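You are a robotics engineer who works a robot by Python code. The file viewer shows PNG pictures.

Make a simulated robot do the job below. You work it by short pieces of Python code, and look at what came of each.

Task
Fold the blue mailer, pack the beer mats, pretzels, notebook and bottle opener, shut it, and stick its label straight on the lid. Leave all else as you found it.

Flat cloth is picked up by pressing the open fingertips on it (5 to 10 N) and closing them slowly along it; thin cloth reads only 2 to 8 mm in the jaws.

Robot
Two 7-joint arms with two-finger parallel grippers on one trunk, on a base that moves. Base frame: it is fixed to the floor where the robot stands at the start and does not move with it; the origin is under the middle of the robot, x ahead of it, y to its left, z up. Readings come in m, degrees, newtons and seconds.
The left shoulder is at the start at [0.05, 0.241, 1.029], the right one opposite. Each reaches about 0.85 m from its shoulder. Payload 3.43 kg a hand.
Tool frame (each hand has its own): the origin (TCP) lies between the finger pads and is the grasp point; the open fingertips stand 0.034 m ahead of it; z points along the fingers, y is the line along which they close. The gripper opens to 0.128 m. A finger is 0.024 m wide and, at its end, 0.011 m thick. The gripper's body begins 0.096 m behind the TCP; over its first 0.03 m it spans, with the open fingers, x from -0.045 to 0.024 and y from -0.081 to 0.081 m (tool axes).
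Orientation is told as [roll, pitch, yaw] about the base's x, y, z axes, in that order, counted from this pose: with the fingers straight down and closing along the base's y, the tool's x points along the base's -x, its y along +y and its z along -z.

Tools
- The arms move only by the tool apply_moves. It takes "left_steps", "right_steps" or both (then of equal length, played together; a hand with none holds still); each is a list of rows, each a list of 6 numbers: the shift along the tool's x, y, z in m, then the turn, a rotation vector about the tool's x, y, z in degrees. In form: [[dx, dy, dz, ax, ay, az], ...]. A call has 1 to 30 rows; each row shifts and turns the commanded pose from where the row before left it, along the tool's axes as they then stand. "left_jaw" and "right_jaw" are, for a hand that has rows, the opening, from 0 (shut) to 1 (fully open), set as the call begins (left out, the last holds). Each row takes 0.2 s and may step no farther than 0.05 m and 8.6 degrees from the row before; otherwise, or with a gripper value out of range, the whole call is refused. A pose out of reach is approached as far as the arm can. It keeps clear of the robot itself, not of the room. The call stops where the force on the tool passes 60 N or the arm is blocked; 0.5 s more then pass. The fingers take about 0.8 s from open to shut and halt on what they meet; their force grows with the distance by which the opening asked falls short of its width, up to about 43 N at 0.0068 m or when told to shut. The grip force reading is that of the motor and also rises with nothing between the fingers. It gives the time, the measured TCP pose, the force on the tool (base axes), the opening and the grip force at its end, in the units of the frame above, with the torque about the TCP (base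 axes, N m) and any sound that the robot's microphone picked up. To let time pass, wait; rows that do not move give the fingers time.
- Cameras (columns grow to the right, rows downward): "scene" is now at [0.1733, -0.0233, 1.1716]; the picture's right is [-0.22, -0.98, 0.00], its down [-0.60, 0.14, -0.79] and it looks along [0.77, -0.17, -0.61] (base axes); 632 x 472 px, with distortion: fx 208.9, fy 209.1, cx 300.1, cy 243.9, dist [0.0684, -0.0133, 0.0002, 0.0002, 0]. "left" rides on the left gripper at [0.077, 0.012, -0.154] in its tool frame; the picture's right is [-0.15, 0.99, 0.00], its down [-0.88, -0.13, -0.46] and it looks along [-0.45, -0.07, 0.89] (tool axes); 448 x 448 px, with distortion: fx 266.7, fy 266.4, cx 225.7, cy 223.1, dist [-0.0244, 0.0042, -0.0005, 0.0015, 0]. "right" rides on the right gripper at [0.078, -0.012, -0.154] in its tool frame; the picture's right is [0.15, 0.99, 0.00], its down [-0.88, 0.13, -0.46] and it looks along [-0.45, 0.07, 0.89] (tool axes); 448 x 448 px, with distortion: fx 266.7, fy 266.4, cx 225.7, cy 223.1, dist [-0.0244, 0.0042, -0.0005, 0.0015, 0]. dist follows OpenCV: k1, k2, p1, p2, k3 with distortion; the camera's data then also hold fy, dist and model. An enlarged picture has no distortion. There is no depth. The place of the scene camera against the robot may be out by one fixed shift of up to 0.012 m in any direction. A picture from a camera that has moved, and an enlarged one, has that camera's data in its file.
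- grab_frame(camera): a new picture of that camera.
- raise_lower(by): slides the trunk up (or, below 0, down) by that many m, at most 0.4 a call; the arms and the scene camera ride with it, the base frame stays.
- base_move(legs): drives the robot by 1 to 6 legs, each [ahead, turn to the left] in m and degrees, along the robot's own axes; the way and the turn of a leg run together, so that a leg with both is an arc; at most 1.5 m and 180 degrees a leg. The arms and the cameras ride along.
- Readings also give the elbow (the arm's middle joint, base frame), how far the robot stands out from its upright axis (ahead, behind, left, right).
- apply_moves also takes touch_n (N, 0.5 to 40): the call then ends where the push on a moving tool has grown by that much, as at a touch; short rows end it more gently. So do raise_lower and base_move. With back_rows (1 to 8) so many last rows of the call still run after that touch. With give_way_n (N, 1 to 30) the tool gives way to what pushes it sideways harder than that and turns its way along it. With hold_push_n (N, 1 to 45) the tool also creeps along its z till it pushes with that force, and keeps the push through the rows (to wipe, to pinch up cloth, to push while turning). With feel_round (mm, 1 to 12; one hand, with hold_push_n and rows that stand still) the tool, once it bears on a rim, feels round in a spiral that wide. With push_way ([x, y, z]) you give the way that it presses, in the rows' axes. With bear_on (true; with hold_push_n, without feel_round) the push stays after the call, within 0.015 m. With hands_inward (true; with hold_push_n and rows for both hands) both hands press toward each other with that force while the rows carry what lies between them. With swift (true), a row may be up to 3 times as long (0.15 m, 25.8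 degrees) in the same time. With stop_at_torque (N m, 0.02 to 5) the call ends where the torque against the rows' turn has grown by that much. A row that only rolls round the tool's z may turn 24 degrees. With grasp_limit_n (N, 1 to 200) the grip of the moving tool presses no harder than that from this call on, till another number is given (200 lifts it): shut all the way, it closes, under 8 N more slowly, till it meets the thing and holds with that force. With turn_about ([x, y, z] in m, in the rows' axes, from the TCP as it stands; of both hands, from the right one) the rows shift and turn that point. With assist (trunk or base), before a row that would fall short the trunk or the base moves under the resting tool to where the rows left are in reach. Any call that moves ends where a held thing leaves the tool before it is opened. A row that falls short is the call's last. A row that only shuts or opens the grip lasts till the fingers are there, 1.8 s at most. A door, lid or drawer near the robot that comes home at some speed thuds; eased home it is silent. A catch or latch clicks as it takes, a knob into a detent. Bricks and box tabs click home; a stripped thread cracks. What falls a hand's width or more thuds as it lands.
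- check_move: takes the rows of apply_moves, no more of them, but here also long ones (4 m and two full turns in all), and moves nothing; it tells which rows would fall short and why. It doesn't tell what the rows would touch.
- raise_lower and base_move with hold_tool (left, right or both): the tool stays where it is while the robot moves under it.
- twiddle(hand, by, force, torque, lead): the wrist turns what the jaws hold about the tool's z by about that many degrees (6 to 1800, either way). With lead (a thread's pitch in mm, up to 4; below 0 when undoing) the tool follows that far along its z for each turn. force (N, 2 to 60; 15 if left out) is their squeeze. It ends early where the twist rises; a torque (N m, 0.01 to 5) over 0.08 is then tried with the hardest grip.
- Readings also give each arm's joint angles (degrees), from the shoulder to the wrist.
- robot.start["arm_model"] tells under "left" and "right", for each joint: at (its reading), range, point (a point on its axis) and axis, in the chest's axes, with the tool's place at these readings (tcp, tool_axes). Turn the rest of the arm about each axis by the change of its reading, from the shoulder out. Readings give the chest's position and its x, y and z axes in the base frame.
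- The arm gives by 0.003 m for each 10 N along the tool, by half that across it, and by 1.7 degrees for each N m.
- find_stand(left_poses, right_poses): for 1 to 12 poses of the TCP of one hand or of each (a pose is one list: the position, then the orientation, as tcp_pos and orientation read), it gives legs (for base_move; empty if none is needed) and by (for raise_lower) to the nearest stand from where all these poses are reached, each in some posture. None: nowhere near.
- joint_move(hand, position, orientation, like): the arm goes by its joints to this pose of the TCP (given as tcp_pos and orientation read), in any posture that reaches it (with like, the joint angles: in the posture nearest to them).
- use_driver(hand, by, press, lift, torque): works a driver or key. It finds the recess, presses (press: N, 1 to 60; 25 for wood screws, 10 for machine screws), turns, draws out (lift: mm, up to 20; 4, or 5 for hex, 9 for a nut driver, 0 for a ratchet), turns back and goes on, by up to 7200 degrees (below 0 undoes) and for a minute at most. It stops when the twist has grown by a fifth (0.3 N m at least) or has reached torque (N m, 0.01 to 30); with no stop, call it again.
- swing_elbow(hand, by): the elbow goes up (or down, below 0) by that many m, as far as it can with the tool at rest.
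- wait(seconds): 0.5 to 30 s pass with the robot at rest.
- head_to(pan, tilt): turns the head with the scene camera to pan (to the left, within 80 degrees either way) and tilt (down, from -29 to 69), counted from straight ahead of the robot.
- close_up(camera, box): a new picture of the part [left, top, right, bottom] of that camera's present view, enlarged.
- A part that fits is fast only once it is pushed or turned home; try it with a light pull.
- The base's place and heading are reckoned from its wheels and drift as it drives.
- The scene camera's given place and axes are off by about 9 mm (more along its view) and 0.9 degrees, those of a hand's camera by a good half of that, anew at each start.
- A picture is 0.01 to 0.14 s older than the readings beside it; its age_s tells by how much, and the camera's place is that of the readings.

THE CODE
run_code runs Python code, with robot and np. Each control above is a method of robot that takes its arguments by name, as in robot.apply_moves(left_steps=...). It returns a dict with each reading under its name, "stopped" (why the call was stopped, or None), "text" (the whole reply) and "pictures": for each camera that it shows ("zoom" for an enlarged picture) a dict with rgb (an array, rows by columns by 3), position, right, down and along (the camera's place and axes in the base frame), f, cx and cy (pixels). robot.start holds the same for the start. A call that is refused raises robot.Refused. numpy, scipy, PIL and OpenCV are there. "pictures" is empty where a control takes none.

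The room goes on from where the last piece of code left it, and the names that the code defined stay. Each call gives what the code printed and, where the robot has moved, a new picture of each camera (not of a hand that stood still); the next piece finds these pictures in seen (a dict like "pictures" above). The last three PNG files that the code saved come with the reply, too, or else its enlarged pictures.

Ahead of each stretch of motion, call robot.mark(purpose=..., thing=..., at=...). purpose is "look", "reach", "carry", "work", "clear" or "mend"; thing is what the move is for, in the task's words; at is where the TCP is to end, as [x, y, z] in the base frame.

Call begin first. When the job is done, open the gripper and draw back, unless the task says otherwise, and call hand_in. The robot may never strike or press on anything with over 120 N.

Request:
begin()

```text
The code runs in /workdir/runs/start0.
time_s: 0.0
left_tcp_pos: [0.4892, 0.1389, 0.993]
left_orientation: [0.0, 0.0, -0.1]
left_wrist_force: [0.9, 0.5, -1.5]
left_moment: [0.0, 0.02, -0.03]
left_gripper_width: 0.128
left_finger_force: 0.1
left_joint angles: [102.7, 25.6, -71.7, 80.1, 98.1, -115.2, 58.1]
left_elbow: [0.3287, 0.3567, 1.0964]
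right_tcp_pos: [0.3346, -0.162, 0.9961]
right_orientation: [0.0, 0.1, 0.0]
right_wrist_force: [-0.5, 0.9, 0.4]
right_moment: [-0.03, 0.03, 0.0]
right_gripper_width: 0.1279
right_finger_force: 0.0
right_joint angles: [104.0, 39.9, -64.4, 115.4, -63.3, 115.2, -95.9]
right_elbow: [0.2893, -0.4255, 1.0976]
trunk travel left (down, up): [-0.2, 0.201]
robot x, y, heading: [0.0003, 0.0008, 0.1]
stands out: [0.536, 0.28, 0.429, 0.495]
chest position: [0.0, -0.0001, 1.0283]
chest axes: [[1.0, 0.0, 0.0], [0.0, 1.0, 0.0], [0.0, 0.0, 1.0]]
head pan, tilt: [-12.7, 37.9]
at 0 s; pictures: scene, right, left
```

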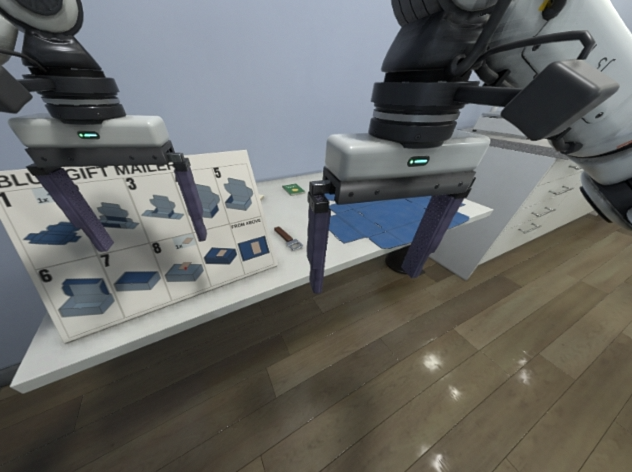

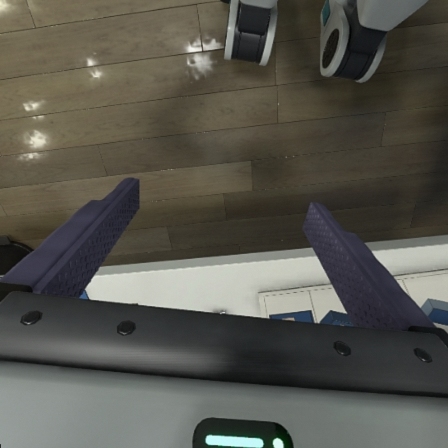

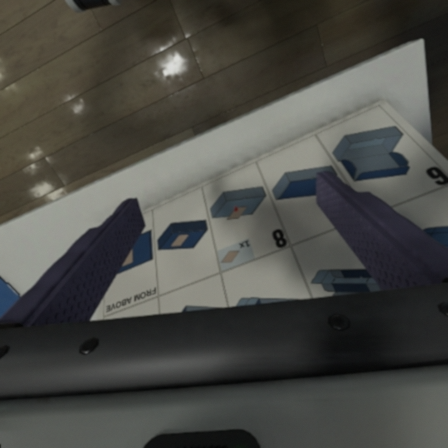

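```python
from PIL import Image
import cv2
print(robot.start.keys())
for k,v in robot.start.items():
    if k not in('pictures','text'): print(k,v)
p=robot.start['pictures']['scene']
print({k:v for k,v in p.items() if k!='rgb'})
r=robot.close_up(camera='scene',box=[0,140,290,350])
print(r['text'])
Image.fromarray(r['pictures']['zoom']['rgb']).save('a.png')
r=robot.close_up(camera='scene',box=[250,130,510,310])
Image.fromarray(r['pictures']['zoom']['rgb']).save('b.png')
print({k:v for k,v in r['pictures']['zoom'].items() if k!='rgb'})
```

```text
dict_keys(['stopped', 'text', 'time_s', 'left_tcp_pos', 'left_orientation', 'left_wrist_force', 'left_moment', 'left_gripper_width', 'left_finger_force', 'left_joint angles', 'left_elbow', 'right_tcp_pos', 'right_orientation', 'right_wrist_force', 'right_moment', 'right_gripper_width', 'right_finger_force', 'right_joint angles', 'right_elbow', 'trunk travel left (down, up)', 'robot x, y, heading', 'stands out', 'chest position', 'chest axes', 'head pan, tilt', 'pictures', 'arm_model'])
stopped None
time_s 0.0
left_tcp_pos [0.4892, 0.1389, 0.993]
left_orientation [0.0, 0.0, -0.1]
left_wrist_force [0.9, 0.5, -1.5]
left_moment [0.0, 0.02, -0.03]
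left_gripper_width 0.128
left_finger_force 0.1
left_joint angles [102.7, 25.6, -71.7, 80.1, 98.1, -115.2, 58.1]
left_elbow [0.3287, 0.3567, 1.0964]
right_tcp_pos [0.3346, -0.162, 0.9961]
right_orientation [0.0, 0.1, 0.0]
right_wrist_force [-0.5, 0.9, 0.4]
right_moment [-0.03, 0.03, 0.0]
right_gripper_width 0.1279
right_finger_force 0.0
right_joint angles [104.0, 39.9, -64.4, 115.4, -63.3, 115.2, -95.9]
right_elbow [0.2893, -0.4255, 1.0976]
trunk travel left (down, up) [-0.2, 0.201]
robot x, y, heading [0.0003, 0.0008, 0.1]
stands out [0.536, 0.28, 0.429, 0.495]
chest position [0.0, -0.0001, 1.0283]
chest axes [[1.0, 0.0, 0.0], [0.0, 1.0, 0.0], [0.0, 0.0, 1.0]]
head pan, tilt [-12.7, 37.9]
arm_model {'left': {'at': [102.69, 25.6, -71.66, 80.07, 98.06, -115.17, 58.15], 'range': [[-66.0, 170.0], [-23.0, 147.0], [-147.0, 147.0], [2.0, 144.0], [-164.0, 164.0], [-115.0, 115.0], [-172.0, 172.0]], 'point': [[0.05, 0.1767, 0.0], [0.05, 0.2411, 0.0], [0.1318, 0.2813, 0.0184], [0.3294, 0.358, 0.0694], [0.3914, 0.2956, 0.1127], [0.4889, 0.1388, 0.1994], [0.4889, 0.1388, 0.1444]], 'axis': [[0.0, -1.0, 0.0], [-0.2197, 0.0, 0.9756], [-0.8798, -0.432, -0.1981], [0.3411, -0.2837, -0.8962], [-0.4778, 0.7687, -0.4252], [-0.8493, -0.5278, 0.0002], [0.0002, 0.0, 1.0]], 'slides': [False, False, False, False, False, False, False], 'tcp': [0.4888, 0.1388, -0.0366], 'tool_axes': [[-1.0, -0.0002, 0.0002], [-0.0002, 1.0, 0.0], [-0.0002, 0.0, -1.0]]}, 'right': {'at': [103.98, 39.91, -64.43, 115.41, -63.26, 115.16, -95.94], 'range': [[-66.0, 170.0], [-23.0, 147.0], [-147.0, 147.0], [2.0, 144.0], [-164.0, 164.0], [-115.0, 115.0], [-172.0, 172.0]], 'point': [[0.05, -0.1768, 0.0], [0.05, -0.2412, 0.0], [0.1192, -0.3008, 0.0172], [0.2899, -0.4262, 0.0686], [0.3162, -0.3454, 0.1176], [0.3354, -0.1618, 0.2043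], [0.3354, -0.1618, 0.1493]], 'axis': [[0.0, -1.0, 0.0], [0.2416, 0.0, -0.9704], [0.7443, -0.6416, 0.1853], [-0.4867, -0.331, 0.8084], [0.0938, 0.9003, 0.4251], [-0.9946, 0.1035, 0.0002], [-0.0003, -0.0001, -1.0]], 'slides': [False, False, False, False, False, False, False], 'tcp': [0.3353, -0.1618, -0.0317], 'tool_axes': [[-1.0, 0.0, 0.0003], [0.0, 1.0, -0.0001], [-0.0003, -0.0001, -1.0]]}}
{'position': array([ 0.1733, -0.0233,  1.1716]), 'right': array([-0.2198, -0.9756,  0.    ]), 'down': array([-0.5998,  0.1351, -0.7886]), 'along': array([ 0.7694, -0.1733, -0.6149]), 'f': 208.9, 'cx': 300.1, 'cy': 243.9, 'fy': 209.1, 'dist': array([ 0.0684, -0.0133,  0.0002,  0.0002,  0.    ]), 'model': 'radial', 'age_s': 0.051}
2.29 times; it has an f, cx and cy of its own
{'position': array([ 0.1733, -0.0233,  1.1716]), 'right': array([-0.2198, -0.9756,  0.    ]), 'down': array([-0.5998,  0.1351, -0.7886]), 'along': array([ 0.7694, -0.1733, -0.6149]), 'f': 529.6, 'cx': 126.4, 'cy': 294.5, 'age_s': 0.051}
at 0 s; pictures: a.png, b.png
```

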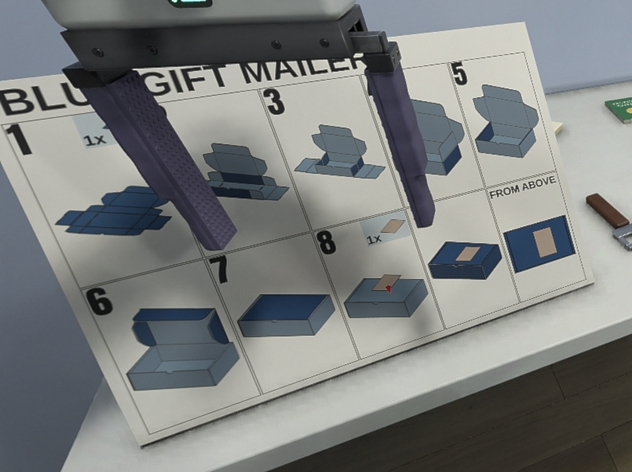

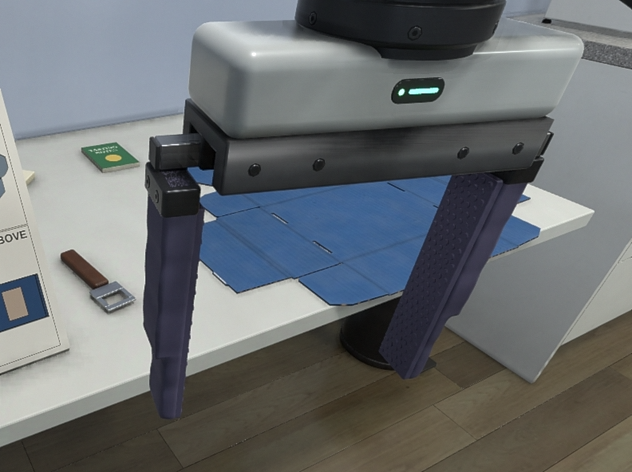

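```python
def zoom(cam,box,name=None):
    r=robot.close_up(camera=cam,box=[int(b) for b in box])
    z=r['pictures']['zoom']
    if name: Image.fromarray(z['rgb']).save(name)
    return z
zoom('scene',[10,180,140,275],'a.png')
zoom('scene',[130,165,260,260],'b.png')
zoom('scene',[40,245,170,345],'c.png')
```

```text
at 0 s; pictures: a.png, b.png, c.png
```

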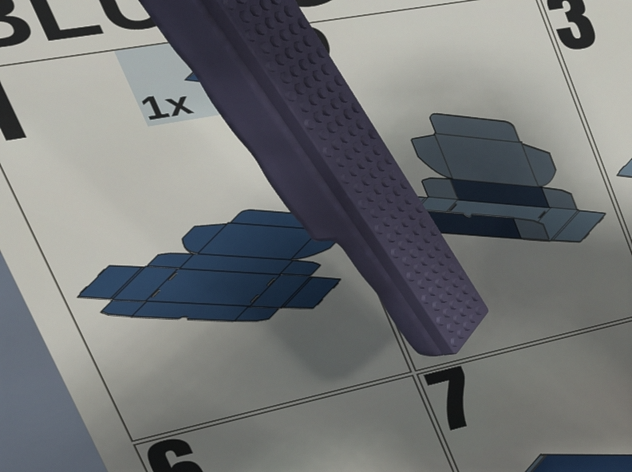

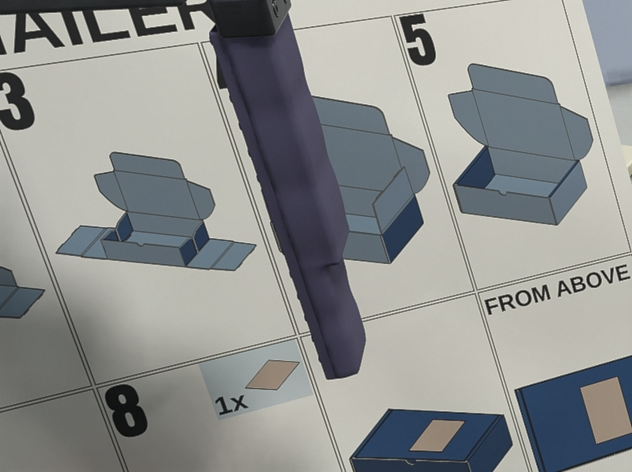

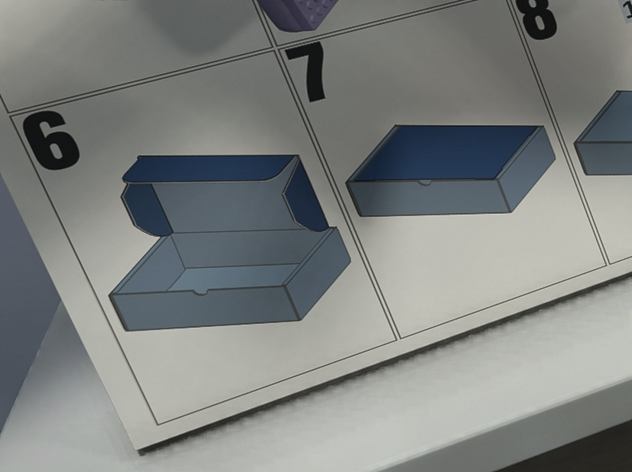

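```python
zoom('scene',[160,215,280,305],'a.png')
zoom('left',[100,160,290,330],'b.png')
zoom('left',[260,90,448,310],'c.png')
```

```text
at 0 s; pictures: a.png, b.png, c.png
```

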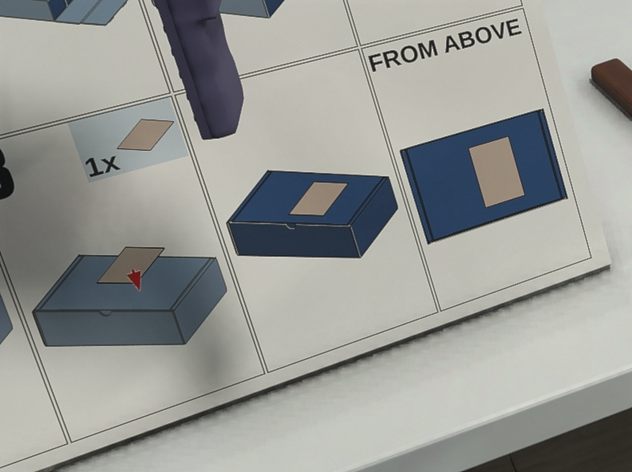

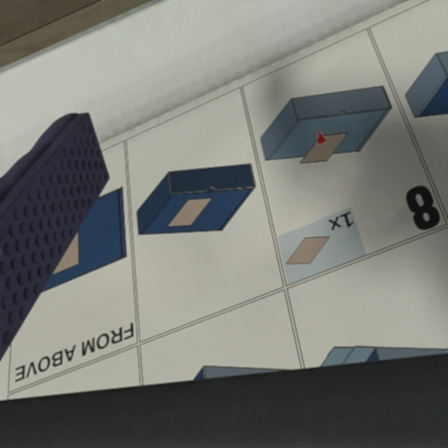

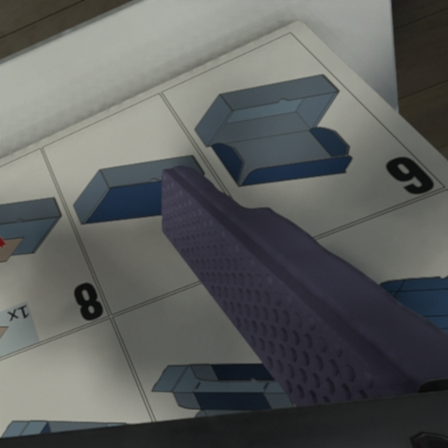

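```python
from scipy.spatial.transform import Rotation as Rot
np.set_printoptions(precision=4,suppress=True,linewidth=150)
def ray(p,u,v):
    fy=p.get('fy',p['f'])
    if 'dist' in p and p['dist'] is not None:
        K=np.array([[p['f'],0,p['cx']],[0,fy,p['cy']],[0,0,1.]])
        xy=cv2.undistortPointsIter(np.array([[[u,v]]],float),K,np.array(p['dist'],float),None,None,(3,100,1e-9))[0,0]
    else: xy=[(u-p['cx'])/p['f'],(v-p['cy'])/fy]
    d=np.array(p['right'])*xy[0]+np.array(p['down'])*xy[1]+np.array(p['along'])
    return np.array(p['position'],float),d/np.linalg.norm(d)
def onz(p,u,v,z):
    o,d=ray(p,u,v); return o+d*(z-o[2])/d[2]
def tri(*obs):
    A=np.zeros((3,3));b=np.zeros(3);rs=[]
    for p,u,v in obs:
        o,d=ray(p,u,v);M=np.eye(3)-np.outer(d,d);A+=M;b+=M@o;rs.append((o,d,M))
    x=np.linalg.solve(A,b)
    return x,[round(float(np.linalg.norm(M@(x-o))),4) for o,d,M in rs]
def proj(p,X):
    X=np.atleast_2d(X)-np.array(p['position'])
    c=np.stack([X@p['right'],X@p['down'],X@p['along']],1)
    fy=p.get('fy',p['f'])
    K=np.array([[p['f'],0,p['cx']],[0,fy,p['cy']],[0,0,1.]])
    dist=np.array(p['dist'],float) if p.get('dist') is not None else np.zeros(5)
    return cv2.projectPoints(c,np.zeros(3),np.zeros(3),K,dist)[0][:,0]
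S0=robot.start['pictures']
za=zoom('scene',[0,310,120,400],'a.png')
zb=zoom('left',[350,20,448,118],'b.png')
zc=zoom('right',[0,230,200,330],'c.png')
```

```text
at 0 s; pictures: a.png, b.png, c.png
```

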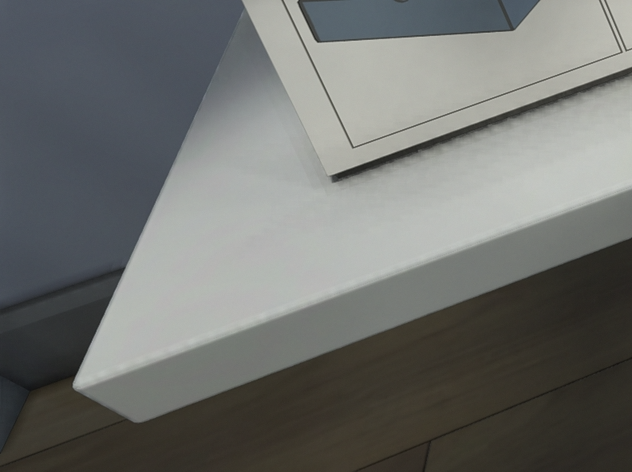

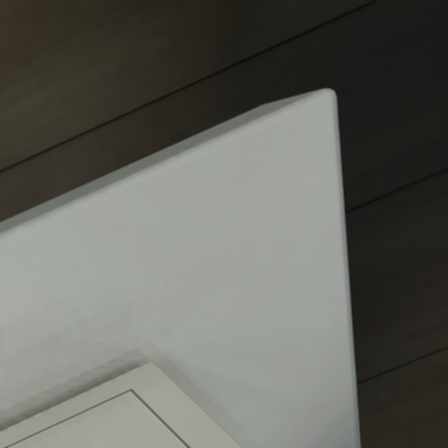

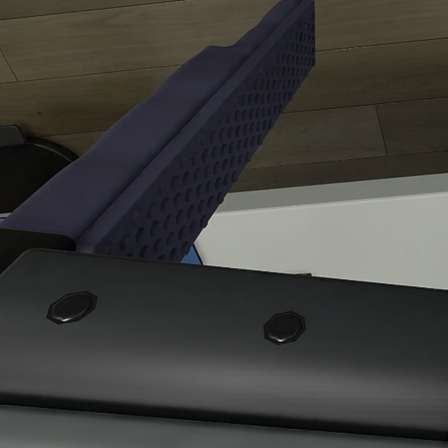

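```python
print(tri((za,75,388),(zb,333,90)))
print(tri((za,353,147),(zb,131,390)))
print(tri((za,331,176),(zb,152,363)))
s=S0['scene']
for z in (0.70,0.74,0.78):
    print(z,[onz(s,*q,z) for q in [(10,387),(493,209),(290,190),(290,240),(345,243),(385,249),(468,217)]])
```

```text
(array([0.3949, 0.3629, 0.8049]), [0.0026, 0.0026])
(array([0.454 , 0.3178, 0.8146]), [0.0026, 0.0026])
(array([0.4491, 0.3256, 0.808 ]), [0.0028, 0.0028])
0.7 [array([0.4584, 0.4694, 0.7   ]), array([ 0.8206, -1.0411,  0.7   ]), array([ 1.241 , -0.2074,  0.7   ]), array([ 0.795 , -0.1244,  0.7   ]), array([ 0.7323, -0.3186,  0.7   ]), array([ 0.6692, -0.4416,  0.7   ]), array([ 0.7877, -0.8861,  0.7   ])]
0.74 [array([0.4342, 0.4276, 0.74  ]), array([ 0.7657, -0.9548,  0.74  ]), array([ 1.1504, -0.1917,  0.74  ]), array([ 0.7423, -0.1158,  0.74  ]), array([ 0.6849, -0.2935,  0.74  ]), array([ 0.6272, -0.4061,  0.74  ]), array([ 0.7356, -0.8129,  0.74  ])]
0.78 [array([0.4101, 0.3858, 0.78  ]), array([ 0.7108, -0.8685,  0.78  ]), array([ 1.0599, -0.1761,  0.78  ]), array([ 0.6895, -0.1072,  0.78  ]), array([ 0.6375, -0.2685,  0.78  ]), array([ 0.5851, -0.3706,  0.78  ]), array([ 0.6835, -0.7397,  0.78  ])]
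at 0 s; pictures: none, as the robot has not moved
```

```python
def ortho(p,x0,x1,y0,y1,z,res=0.001,name=None,grid=0.05,T=None):
    # picture: up=+x, left=+y ; T maps local->base (4x4)
    xs=np.arange(x1,x0,-res); ys=np.arange(y1,y0,-res)
    X,Y=np.meshgrid(xs,ys,indexing='ij')
    P=np.stack([X.ravel(),Y.ravel(),np.full(X.size,z)],1)
    if T is not None: P=P@T[:3,:3].T+T[:3,3]
    uv=proj(p,P).reshape(X.shape+(2,)).astype(np.float32)
    behind=((P-p['position'])@p['along']<0.02).reshape(X.shape)
    uv[behind]=-100
    im=cv2.remap(p['rgb'],uv[...,0],uv[...,1],cv2.INTER_CUBIC)
    im=np.ascontiguousarray(im)
    if grid:
        for gx in np.arange(np.ceil(x0/grid)*grid,x1,grid):
            r=int(round((x1-gx)/res)); cv2.line(im,(0,r),(8,r),(255,0,0),1); cv2.putText(im,'%.2f'%gx,(10,r+4),0,0.35,(255,0,0),1)
            for gy in np.arange(np.ceil(y0/grid)*grid,y1,grid):
                c=int(round((y1-gy)/res)); cv2.circle(im,(c,r),1,(255,0,0),-1)
        for gy in np.arange(np.ceil(y0/grid)*grid,y1,grid):
            c=int(round((y1-gy)/res)); cv2.putText(im,'%.2f'%gy,(c-14,12),0,0.35,(255,0,0),1)
    if name: Image.fromarray(im).save(name)
    return im
ortho(s,0.3,1.4,-1.0,0.5,0.805,res=0.0015,name='a.png',grid=0.1);
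zoom('scene',[250,160,350,260],'b.png');
zoom('scene',[400,60,632,290],'c.png');
```

```text
at 0 s; pictures: a.png, b.png, c.png
```

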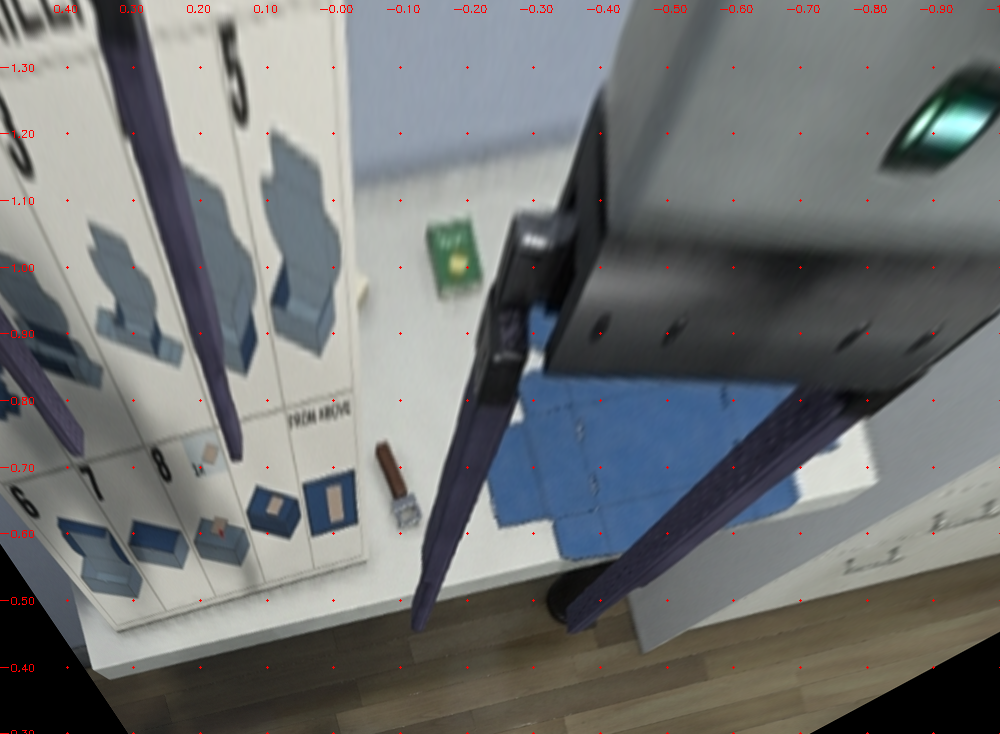

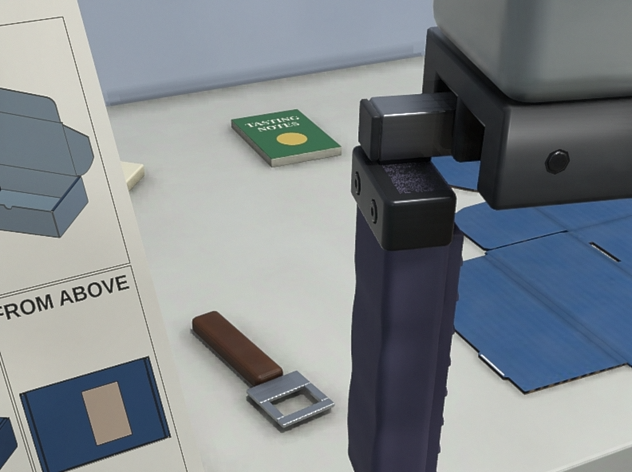

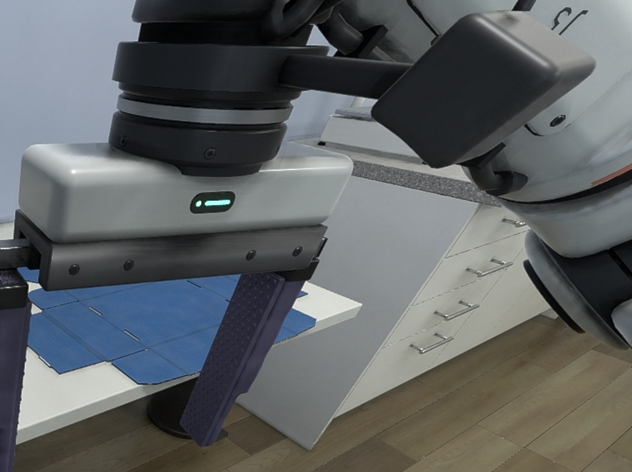

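```python
a=np.radians(13.4); U=np.array([np.cos(a),np.sin(a),0]); V=np.array([-np.sin(a),np.cos(a),0])
def uvz(P): P=np.array(P); return np.array([P@U,P@V,P[2]])
for nm,q,z in [('cab floor corner',(468,279),0),('cab floor far',(600,205),0),('bin',(400,268),0),('tbl R',(493,209),.805),('tbl L',(10,387),.805),('card BR',(276,266),.808),('card BL',(66,343),.808),('wall-table',(280,179),.805)]:
    print(nm,uvz(onz(s,*q,z)))
# card top right corner: same v as the bottom right
o,d=ray(s,247,150); vb=uvz(onz(s,276,266,.808))[1]
t=(vb-o@V)/(d@V); print('card TR',uvz(o+t*d))
print(robot.find_stand(left_poses=[[0.72,-0.30,0.85,0,0,13.4],[0.95,-0.3,0.85,0,0,13.4],[1.0,-0.19,0.83,0,0,13.4]],right_poses=[[0.76,-0.66,0.85,0,0,13.4],[0.6,-0.5,0.85,0,0,13.4]]))
```

```text
cab floor corner [ 0.6027 -1.6387  0.    ]
cab floor far [ 0.6994 -3.9449  0.    ]
bin [ 0.8926 -1.2922  0.    ]
tbl R [ 0.4693 -0.9491  0.805 ]
tbl L [0.4675 0.2584 0.805 ]
card BR [ 0.5281 -0.1748  0.808 ]
card BL [0.5118 0.2074 0.808 ]
wall-table [ 1.0709 -0.4024  0.805 ]
card TR [ 0.6551 -0.1748  1.0482]
{'stopped': None, 'text': 'legs: [[0.0, -45.0], [0.5303, 0.0], [0.0, 30.0]]\nby: 0.0', 'legs': [[0.0, -45.0], [0.5303, 0.0], [0.0, 30.0]], 'by': 0.0, 'pictures': {}}
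at 0 s; pictures: scene
```

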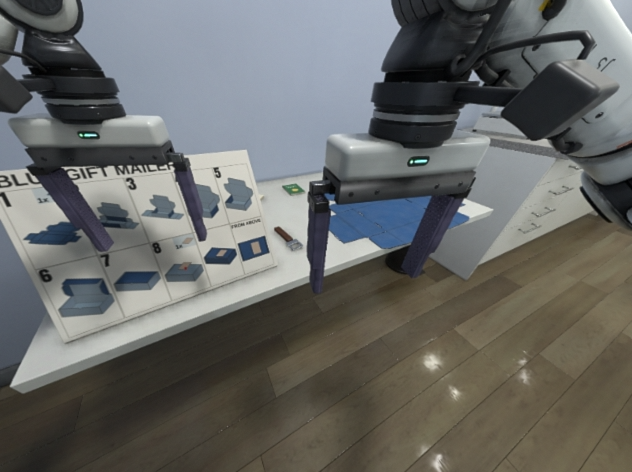

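```python
rp=S0['right']; lp=S0['left']
zoom('right',[200,0,420,220],'a.png'); zoom('left',[30,0,170,140],'b.png')
for z in (0.1,0.3,0.5,0.7):
    print(z,onz(rp,250,62,z),onz(rp,355,80,z),onz(lp,95,8,z))
```

```text
0.1 [ 0.1688 -0.1066  0.1   ] [0.167 0.267 0.1  ] [ 0.1215 -0.227   0.1   ]
0.3 [ 0.1859 -0.1197  0.3   ] [0.1845 0.1829 0.3   ] [ 0.1768 -0.1549  0.3   ]
0.5 [ 0.203  -0.1328  0.5   ] [0.2019 0.0987 0.5   ] [ 0.232  -0.0827  0.5   ]
0.7 [ 0.2201 -0.1459  0.7   ] [0.2193 0.0146 0.7   ] [ 0.2872 -0.0105  0.7   ]
at 0 s; pictures: a.png, b.png
```

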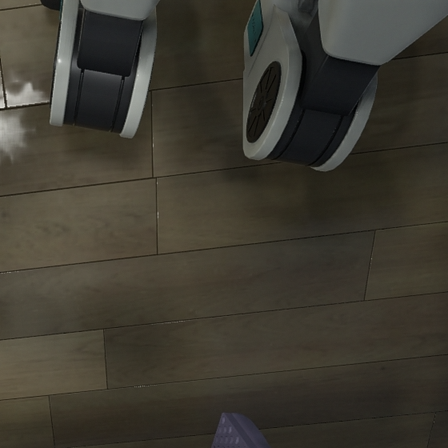

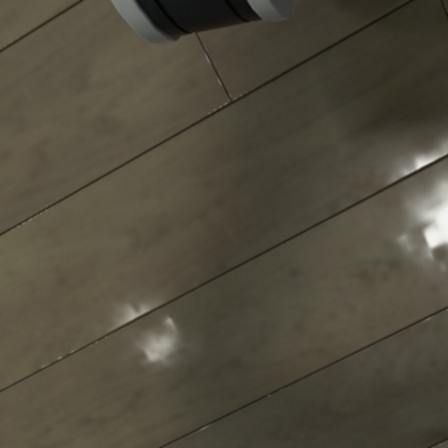

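```python
def show(r,keys=None):
    for k in ('stopped','time_s','left_tcp_pos','left_orientation','left_wrist_force','left_moment','left_gripper_width','left_finger_force','right_tcp_pos','right_orientation','right_wrist_force','right_moment','right_gripper_width','right_finger_force'):
        if k in r: print(k,r[k],end=' | ')
    print()
robot.mark(purpose='reach',thing='blue mailer',at=[0.70,-0.64,1.14])
r=robot.raise_lower(by=0.15); 
r=robot.base_move(legs=[[0,-70],[0.496,0],[0.209,83.4]]); print(r['text'])
r=robot.head_to(pan=0,tilt=52)
```

```text
time_s: 12.2
left_tcp_pos: [0.7769, -0.2755, 1.1419]
left_orientation: [0.0, 0.0, 15.9]
left_wrist_force: [-0.2, -0.3, -0.7]
left_moment: [-0.02, 0.0, -0.02]
left_gripper_width: 0.128
left_finger_force: 0.1
left_joint angles: [102.3, 25.7, -71.4, 80.4, 97.8, -115.2, 58.3]
left_elbow: [0.5619, -0.105, 1.2504]
right_tcp_pos: [0.7128, -0.6052, 1.1472]
right_orientation: [0.0, -0.1, 15.9]
right_wrist_force: [0.2, 0.3, -0.3]
right_moment: [-0.01, -0.05, -0.03]
right_gripper_width: 0.1279
right_finger_force: 0.1
right_joint angles: [103.6, 39.9, -64.3, 115.7, -63.5, 115.1, -95.8]
right_elbow: [0.7443, -0.8707, 1.2497]
trunk travel left (down, up): [-0.352, 0.049]
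robot x, y, heading: [0.345, -0.5401, 15.7]
stands out: [0.535, 0.28, 0.429, 0.495]
chest position: [0.3457, -0.5432, 1.1804]
chest axes: [[0.9617, 0.2743, 0.0004], [-0.2743, 0.9617, 0.0004], [-0.0002, -0.0005, 1.0]]
head pan, tilt: [-12.7, 37.9]
at 13 s; pictures: scene, right, left
```

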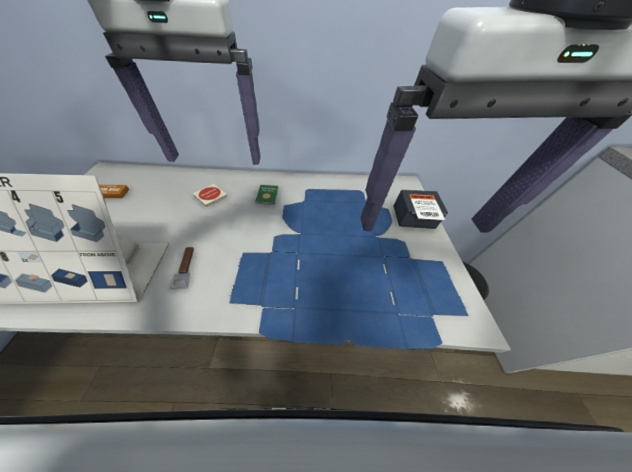

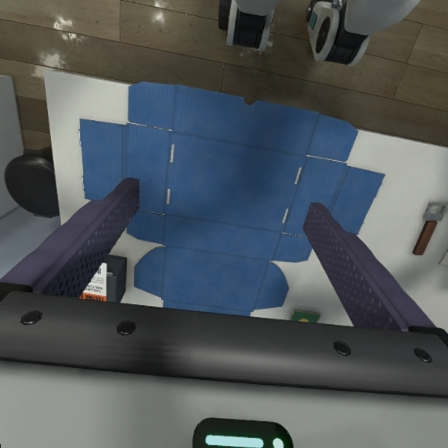

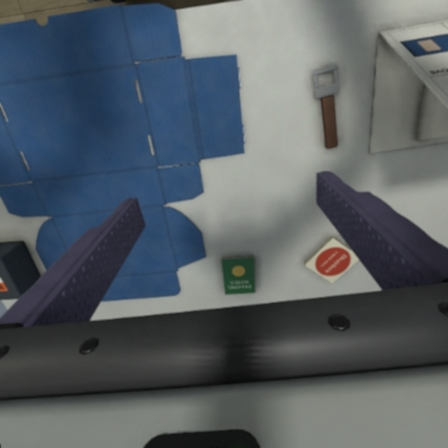

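```python
S1=dict(seen)
z1=zoom('scene',[215,175,485,365],'a.png')
z2=zoom('right',[70,60,390,330],'b.png')
z3=zoom('left',[0,0,260,310],'c.png')
```

```text
at 13 s; pictures: a.png, b.png, c.png
```

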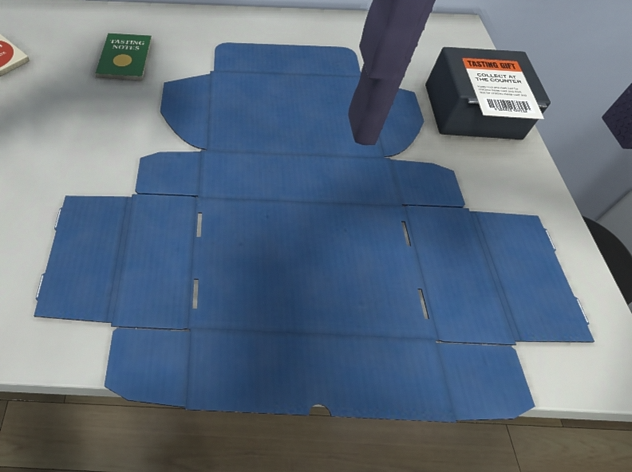

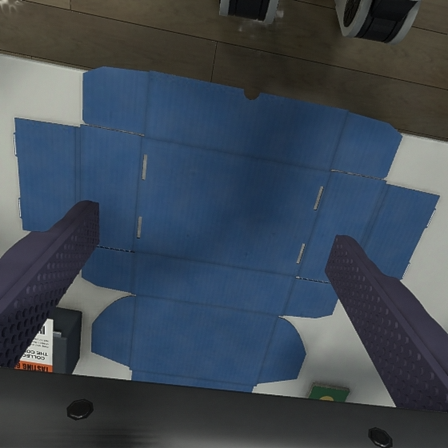

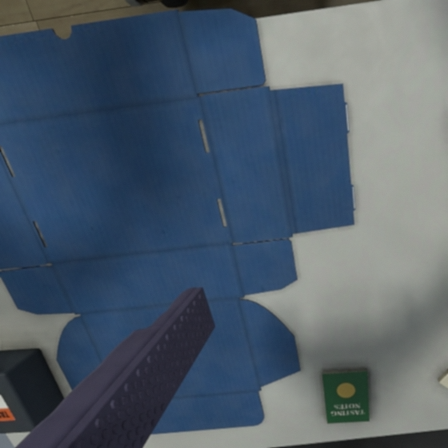

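```python
z4=zoom('scene',[380,175,460,240],'a.png')
z5=zoom('scene',[85,160,295,300],'b.png')
z6=zoom('scene',[0,165,145,310],'c.png')
```

```text
at 13 s; pictures: a.png, b.png, c.png
```

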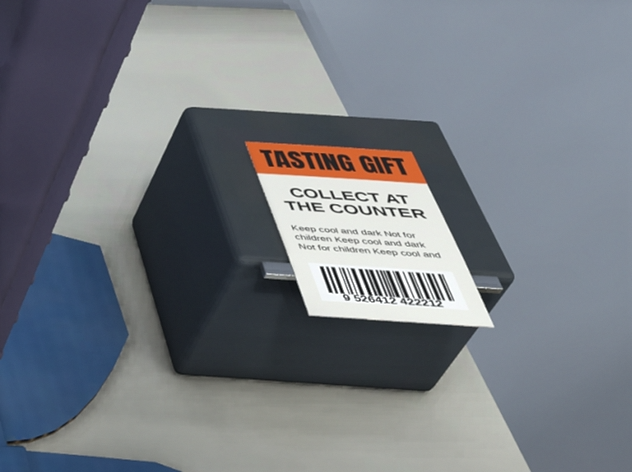

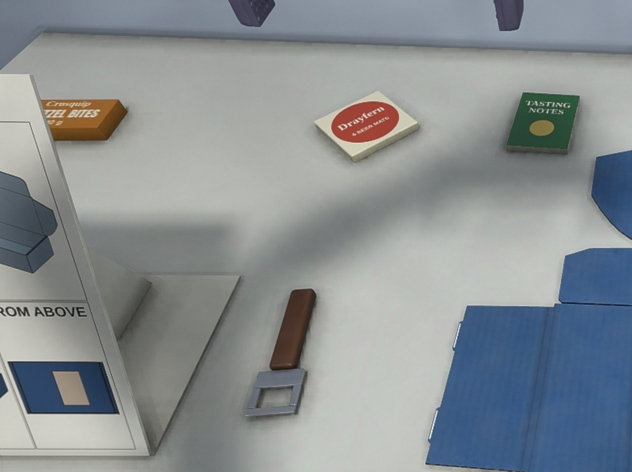

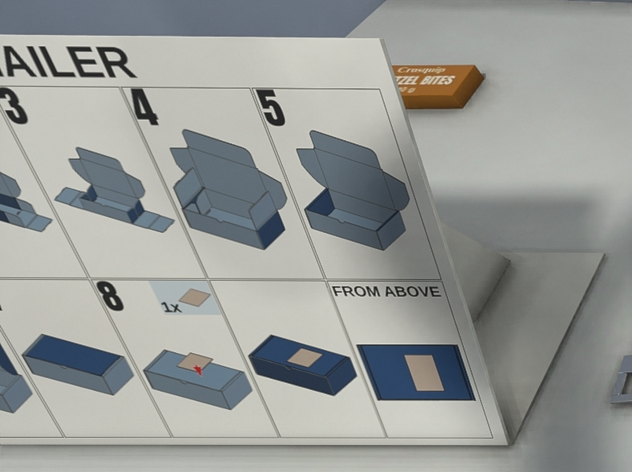

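```python
F={
 'frontL crease/edge':[(z1,187,408),(z2,348,110),(z3,179,12)],
 'notch':[(z1,319,405),(z2,251,99),(z3,63,39)],
 'sideL front outer':[(z1,34,317),(z2,439,196),(z3,343,84)],
 'sideL back outer':[(z1,65,196),(z3,354,224)],
 'sideR front outer':[(z1,594,342),(z2,15,118)],
 'baseFL':[(z1,191,330),(z2,332,171),(z3,198,94)],
 'baseFR':[(z1,436,340),(z2,144,135)],
 'baseBL':[(z1,198,197),(z2,297,279),(z3,233,244)],
 'baseBR':[(z1,402,205),(z2,135,251),(z3,53,265)],
 'lidL':[(z1,207,150),(z2,282,317),(z3,243,298)],
 'lidR':[(z1,385,157),(z2,135,295),(z3,80,314)],
}
for k,o in F.items():
    x,e=tri(*o); print(k,x,e,uvz(x), [onz(*q,0.807)[:2] for q in o])
```

```text
frontL crease/edge [ 0.6089 -0.4582  0.7802] [0.0097, 0.0082, 0.0035] [ 0.4861 -0.5868  0.7802] [array([ 0.6068, -0.4517]), array([ 0.6106, -0.4756]), array([ 0.6104, -0.4505])]
notch [ 0.6486 -0.581   0.7854] [0.0114, 0.0079, 0.0043] [ 0.4963 -0.7155  0.7854] [array([ 0.6424, -0.5665]), array([ 0.6491, -0.591 ]), array([ 0.6492, -0.573 ])]
sideL front outer [ 0.6511 -0.2729  0.7795] [0.0076, 0.0069, 0.0035] [ 0.5701 -0.4163  0.7795] [array([ 0.6464, -0.2774]), array([ 0.6514, -0.3   ]), array([ 0.6503, -0.274 ])]
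sideL back outer [ 0.8018 -0.2352  0.7933] [0.001, 0.001] [ 0.7254 -0.4146  0.7933] [array([ 0.7928, -0.2417]), array([ 0.7997, -0.2372])]
sideR front outer [ 0.824  -0.8863  0.7111] [0.0071, 0.0071] [ 0.5962 -1.0531  0.7111] [array([ 0.7746, -0.818 ]), array([ 0.7908, -0.8507])]
baseFL [ 0.6833 -0.4383  0.7847] [0.0072, 0.0062, 0.0036] [ 0.5631 -0.5847  0.7847] [array([ 0.6772, -0.4341]), array([ 0.6831, -0.4529]), array([ 0.6808, -0.433 ])]
baseFR [ 0.763  -0.6995  0.7352] [0.0076, 0.0076] [ 0.5801 -0.8573  0.7352] [array([ 0.7339, -0.6688]), array([ 0.7433, -0.6967])]
baseBL [ 0.8564 -0.3952  0.7776] [0.0064, 0.0045, 0.0029] [ 0.7415 -0.5829  0.7776] [array([ 0.8351, -0.395 ]), array([ 0.8466, -0.4124]), array([ 0.8464, -0.3914])]
baseBR [ 0.9198 -0.6497  0.7751] [0.0111, 0.0065, 0.005] [ 0.7442 -0.8452  0.7751] [array([ 0.8903, -0.6297]), array([ 0.9043, -0.655 ]), array([ 0.9075, -0.6331])]
lidL [ 0.9374 -0.3809  0.7737] [0.0032, 0.0018, 0.0015] [ 0.8236 -0.5877  0.7737] [array([ 0.9094, -0.3853]), array([ 0.9186, -0.399 ]), array([ 0.9226, -0.3761])]
lidR [ 0.9956 -0.624   0.7755] [0.0114, 0.0067, 0.0051] [ 0.8238 -0.8377  0.7755] [array([ 0.9603, -0.6058]), array([ 0.9774, -0.6306]), array([ 0.9787, -0.6091])]
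at 13 s; pictures: none, as the robot has not moved
```

```python
z7=zoom('scene',[222,240,327,345],'a.png')
z8=zoom('scene',[372,245,477,355],'b.png')
z9=zoom('scene',[265,180,415,265],'c.png')
```

```text
at 13 s; pictures: a.png, b.png, c.png
```

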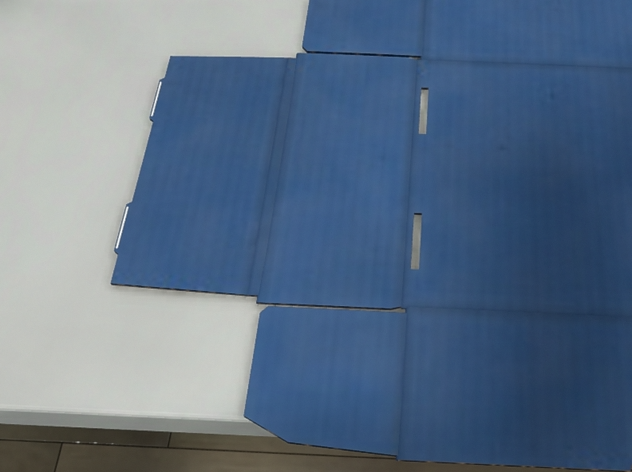

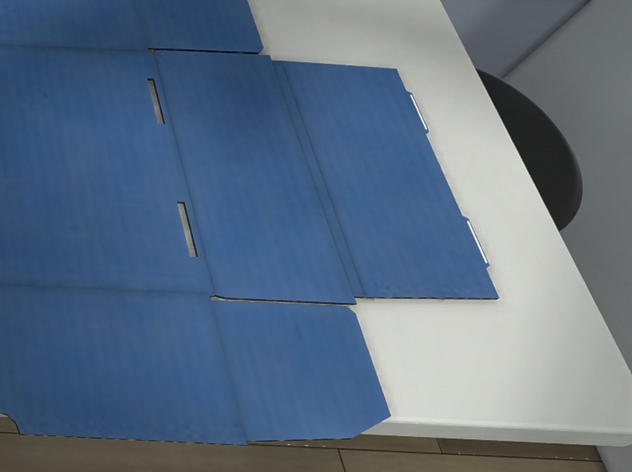

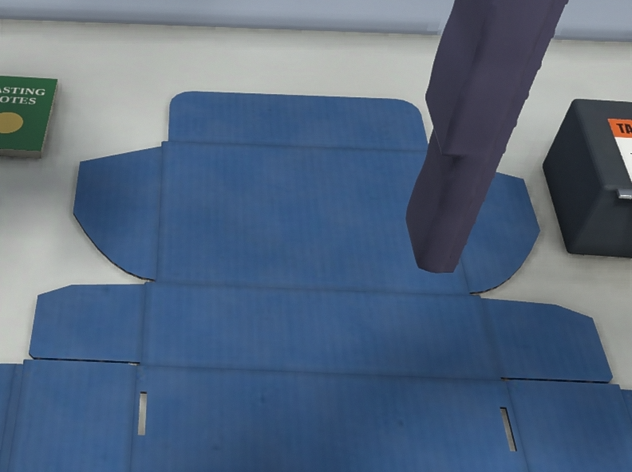

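```python
def Rtool(ori):
    return Rot.from_euler('xyz',ori,degrees=True).as_matrix()@np.diag([-1.,1,-1])
def Ttool(r,h):
    T=np.eye(4);T[:3,:3]=Rtool(r[h+'_orientation']);T[:3,3]=r[h+'_tcp_pos'];return T
st=r
print(r['text'])
def tips(r,h):
    T=Ttool(r,h);w=r[h+'_gripper_width']/2;out=[]
    for sy in(-1,1):
        for sx,dy in((-1,0),(1,0),(1,0.011),(-1,0.011)):
            out.append(T[:3,:3]@np.array([sx*0.012,sy*(w+dy),0.034])+T[:3,3])
    return np.array(out)
def draw(p,polys,name=None,col=(255,0,0),closed=True,im=None):
    im=np.ascontiguousarray(p['rgb']).copy() if im is None else im
    for P in polys:
        uv=proj(p,np.array(P))
        cv2.polylines(im,[np.round(np.clip(uv,-5000,5000)*16).astype(np.int32)],closed,col,1,cv2.LINE_AA,4)
    if name: Image.fromarray(im).save(name)
    return im
def sheet(ims,name,cols=2):
    h=max(i.shape[0] for i in ims);w=max(i.shape[1] for i in ims);rows=(len(ims)+cols-1)//cols
    o=np.zeros((rows*h,cols*w,3),np.uint8)
    for k,i in enumerate(ims): o[k//cols*h:k//cols*h+i.shape[0],k%cols*w:k%cols*w+i.shape[1]]=i
    Image.fromarray(o).save(name)
FZ={}
ims=[]
for h in('left','right'):
    t=tips(st,h)
    for j in(0,1):
        c=proj(S1[h],t[4*j:4*j+4]).mean(0)
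        z=zoom(h,[c[0]-37,c[1]-25,c[0]+38,c[1]+50]);FZ[h,h,j]=z
        ims.append(draw(z,[t[4*j:4*j+4]]))
sheet(ims,'a.png');ims=[]
for h in('left','right'):
    t=tips(st,h)
    for j in(0,1):
        c=proj(S1['scene'],t[4*j:4*j+4]).mean(0)
        z=zoom('scene',[c[0]-52,c[1]-55,c[0]+53,c[1]+23]);FZ['scene',h,j]=z
        ims.append(draw(z,[t[4*j:4*j+4]]))
sheet(ims,'b.png')
```

```text
time_s: 13.4
left_tcp_pos: [0.7775, -0.2736, 1.1418]
left_orientation: [0.0, 0.0, 15.9]
left_wrist_force: [0.6, -0.5, 0.4]
left_moment: [0.0, 0.03, -0.01]
left_gripper_width: 0.128
left_finger_force: 0.1
left_joint angles: [102.3, 25.7, -71.4, 80.4, 97.8, -115.2, 58.3]
left_elbow: [0.5619, -0.105, 1.2504]
right_tcp_pos: [0.7132, -0.6047, 1.1471]
right_orientation: [0.0, -0.1, 15.9]
right_wrist_force: [-0.9, 0.6, 0.0]
right_moment: [-0.01, -0.02, 0.0]
right_gripper_width: 0.1279
right_finger_force: 0.1
right_joint angles: [103.6, 39.9, -64.3, 115.7, -63.5, 115.1, -95.8]
right_elbow: [0.7443, -0.8707, 1.2497]
trunk travel left (down, up): [-0.352, 0.049]
robot x, y, heading: [0.3452, -0.5401, 15.7]
stands out: [0.535, 0.28, 0.43, 0.495]
chest position: [0.3461, -0.5427, 1.1804]
chest axes: [[0.9616, 0.2745, 0.0], [-0.2745, 0.9616, 0.0], [0.0, 0.0, 1.0]]
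head pan, tilt: [0.0, 52.1]
at 13 s; pictures: a.png, b.png
```

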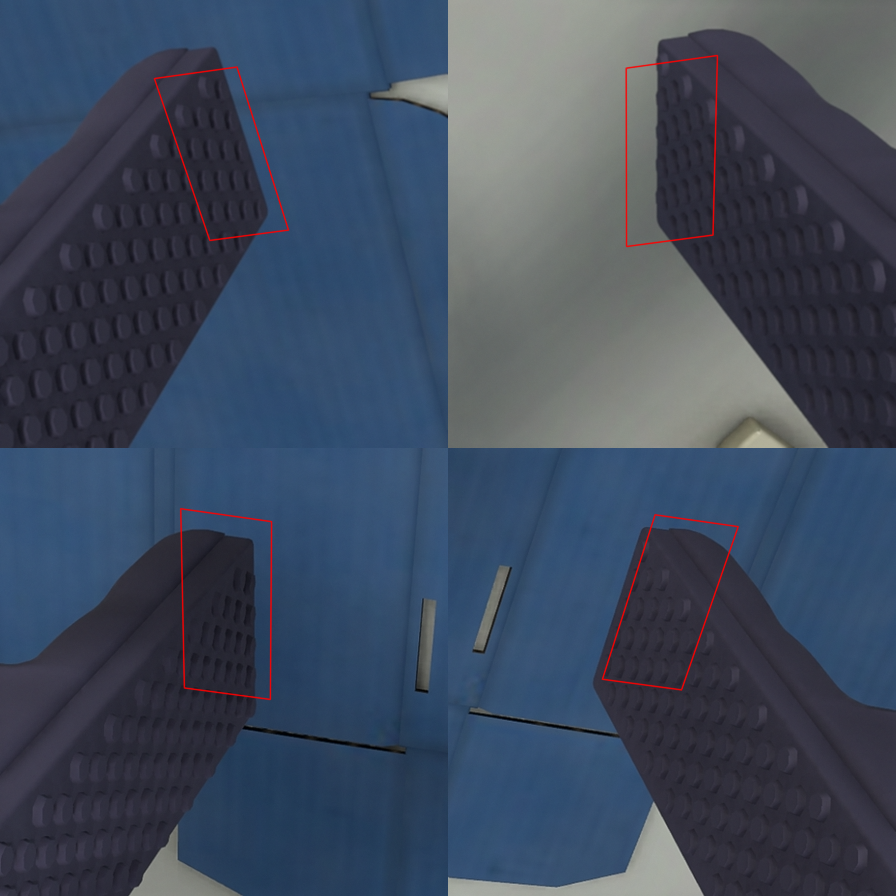

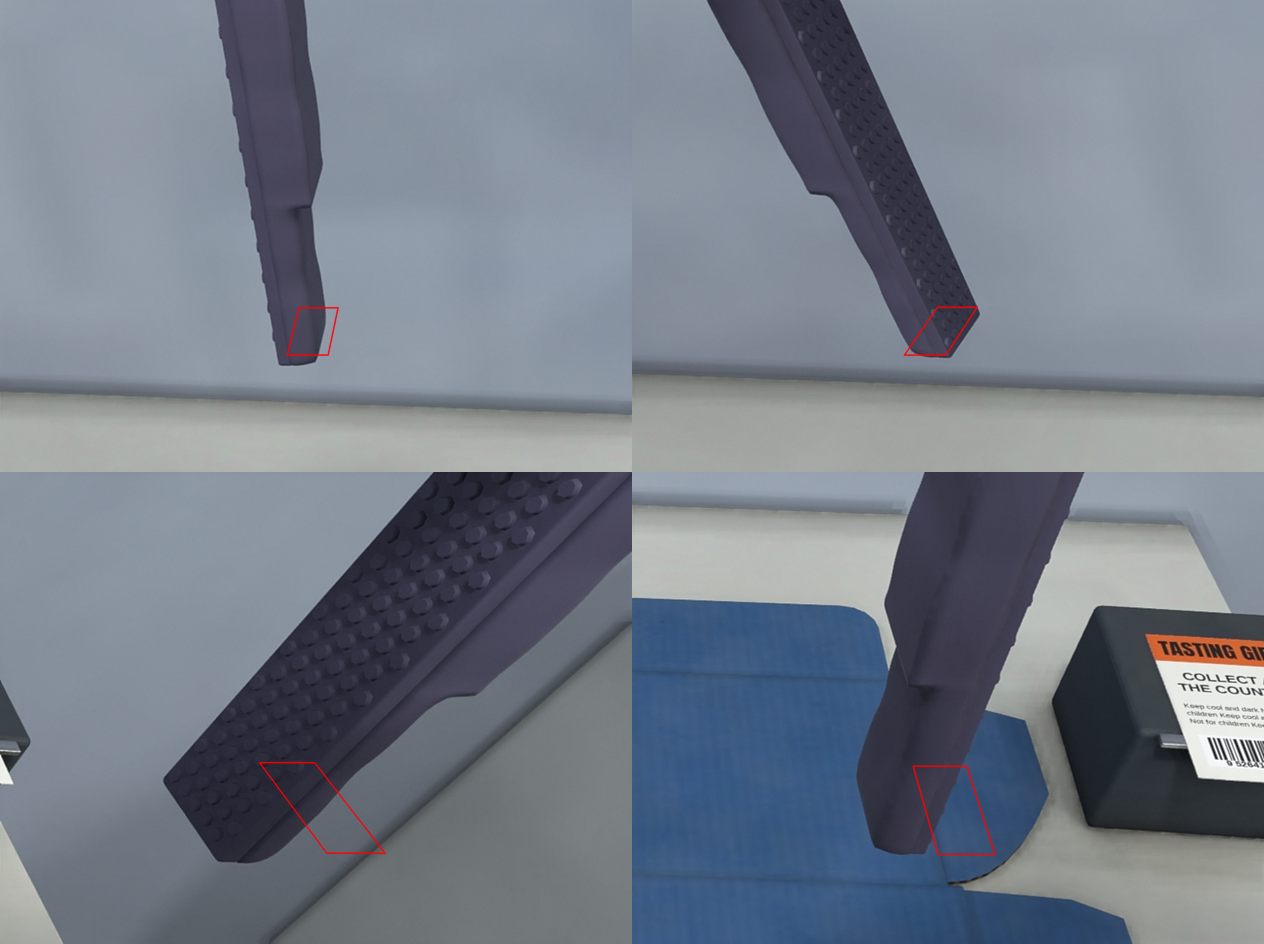

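```python
from scipy.optimize import least_squares
CAL={c:np.zeros(6) for c in('scene','left','right')}
def cor(p,cam,c=None):
    c=CAL[cam] if c is None else c
    R=np.stack([p['right'],p['down'],p['along']],1).astype(float)
    u_,_,vt=np.linalg.svd(R);R=u_@vt
    R2=R@Rot.from_rotvec(c[3:]).as_matrix()
    q=dict(p);q['position']=np.array(p['position'])+R@c[:3];q['right'],q['down'],q['along']=R2.T
    return q
FOBS=[] # cam,pic,T,width,sx,sy,u,v
def addf(cam,pic,r,h,sx,sy,u,v): FOBS.append((cam,pic,Ttool(r,h),r[h+'_gripper_width']/2,sx,sy,u,v))
for cam,h,j,sx,u,v in [('left','left',0,1,217,47),('left','left',0,-1,268,213),('left','left',1,1,211,40),('left','left',1,-1,209,222),
  ('right','right',0,1,253,92),('right','right',0,-1,255,264),('right','right',1,1,195,79),('right','right',1,-1,145,237),
  ('scene','left',0,1,279,364),('scene','left',1,1,318,357),('scene','left',1,-1,348,314),('scene','right',0,1,217,388),('scene','right',0,-1,163,308),('scene','right',1,1,293,380)]:
    addf(cam,FZ[cam,h,j],st,h,sx,2*j-1,u,v)
camof={id(z1):'scene',id(z2):'right',id(z3):'left'}
POBS={k:[(camof[id(p)],p,u,v) for p,u,v in o] for k,o in F.items()}
FLAT=['baseFL','baseFR','baseBL','baseBR']
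ZT={'prior':(0.79,0.03)}
def bundle(verbose=True):
    names=list(POBS);cams=list(CAL)
    x0=np.concatenate([CAL[c] for c in cams]+[[0,0.012,0.034,ZT['prior'][0]]]+[tri(*[(cor(p,c),u,v) for c,p,u,v in POBS[k]])[0] for k in names])
    def res(x):
        C={c:x[6*i:6*i+6] for i,c in enumerate(cams)};dw,hw,tz,zt=x[18:22];o=[]
        for c in cams:
            sg=(0.007,np.radians(0.6)) if c=='scene' else (0.0035,np.radians(0.35))
            o+=list(C[c][:3]/sg[0])+list(C[c][3:]/sg[1])
        o+=[dw/0.001,(hw-0.012)/0.001,(tz-0.034)/0.001,(zt-ZT['prior'][0])/ZT['prior'][1]]
        for c,p,T,w,sx,sy,u,v in FOBS:
            X=T[:3,:3]@np.array([sx*hw,sy*(w+dw),tz])+T[:3,3];q=cor(p,c,C[c])
            dist=np.linalg.norm(X-q['position'])
            o+=list((proj(q,X)[0]-(u,v))/(p['f']*0.0006/dist+1))
        for i,k in enumerate(names):
            X=x[22+3*i:25+3*i]
            for c,p,u,v in POBS[k]:
                q=cor(p,c,C[c]);dist=np.linalg.norm(X-q['position'])
                o+=list((proj(q,X)[0]-(u,v))/(p['f']*0.0004/dist+1))
            if k in FLAT:o.append((X[2]-zt)/0.0005)
        return np.array(o)
    s_=least_squares(res,x0,loss='soft_l1',f_scale=1.5,x_scale=0.01);x=s_.x
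    for i,c in enumerate(cams):CAL[c]=x[6*i:6*i+6]
    PT={k:x[22+3*i:25+3*i] for i,k in enumerate(names)}
    cov=np.linalg.inv(s_.jac.T@s_.jac)
    if verbose:
        for c in cams:print(c,CAL[c][:3]*1000,np.degrees(CAL[c][3:]))
        print('finger,zt',x[18:22],'sd zt',cov[21,21]**.5,'rms',np.sqrt(np.mean(res(x)**2)),'max',np.abs(res(x)).max())
    return PT
PT=bundle()
for k,v in PT.items():print(k,v,uvz(v))
```

```text
scene [  5.7679   2.2232 -15.2583] [ 0.0989  0.3641 -0.7238]
left [0.2563 2.6069 7.3396] [ 0.1356 -0.2434  0.1334]
right [ 1.8631 -2.2848 -0.8409] [-0.2445 -0.0688  0.164 ]
finger,zt [0.0007 0.0116 0.0339 0.7762] sd zt 0.004394030195652867 rms 0.5563419549911348 max 2.179752870236668
frontL crease/edge [ 0.6091 -0.4615  0.7723] [ 0.4855 -0.5901  0.7723]
notch [ 0.6491 -0.5868  0.7783] [ 0.4954 -0.7212  0.7783]
sideL front outer [ 0.6519 -0.2731  0.772 ] [ 0.5709 -0.4168  0.772 ]
sideL back outer [ 0.8086 -0.2351  0.7772] [ 0.7321 -0.4161  0.7772]
sideR front outer [ 0.7997 -0.865   0.7713] [ 0.5775 -1.0267  0.7713]
baseFL [ 0.6847 -0.4415  0.7763] [ 0.5638 -0.5881  0.7763]
baseFR [ 0.7495 -0.6982  0.7762] [ 0.5673 -0.8529  0.7762]
baseBL [ 0.8581 -0.3982  0.7762] [ 0.7425 -0.5862  0.7762]
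baseBR [ 0.9212 -0.6541  0.7762] [ 0.7445 -0.8498  0.7762]
lidL [ 0.939  -0.3838  0.7737] [ 0.8245 -0.5909  0.7737]
lidR [ 0.9979 -0.6286  0.7754] [ 0.825  -0.8427  0.7754]
at 13 s; pictures: none, as the robot has not moved
```

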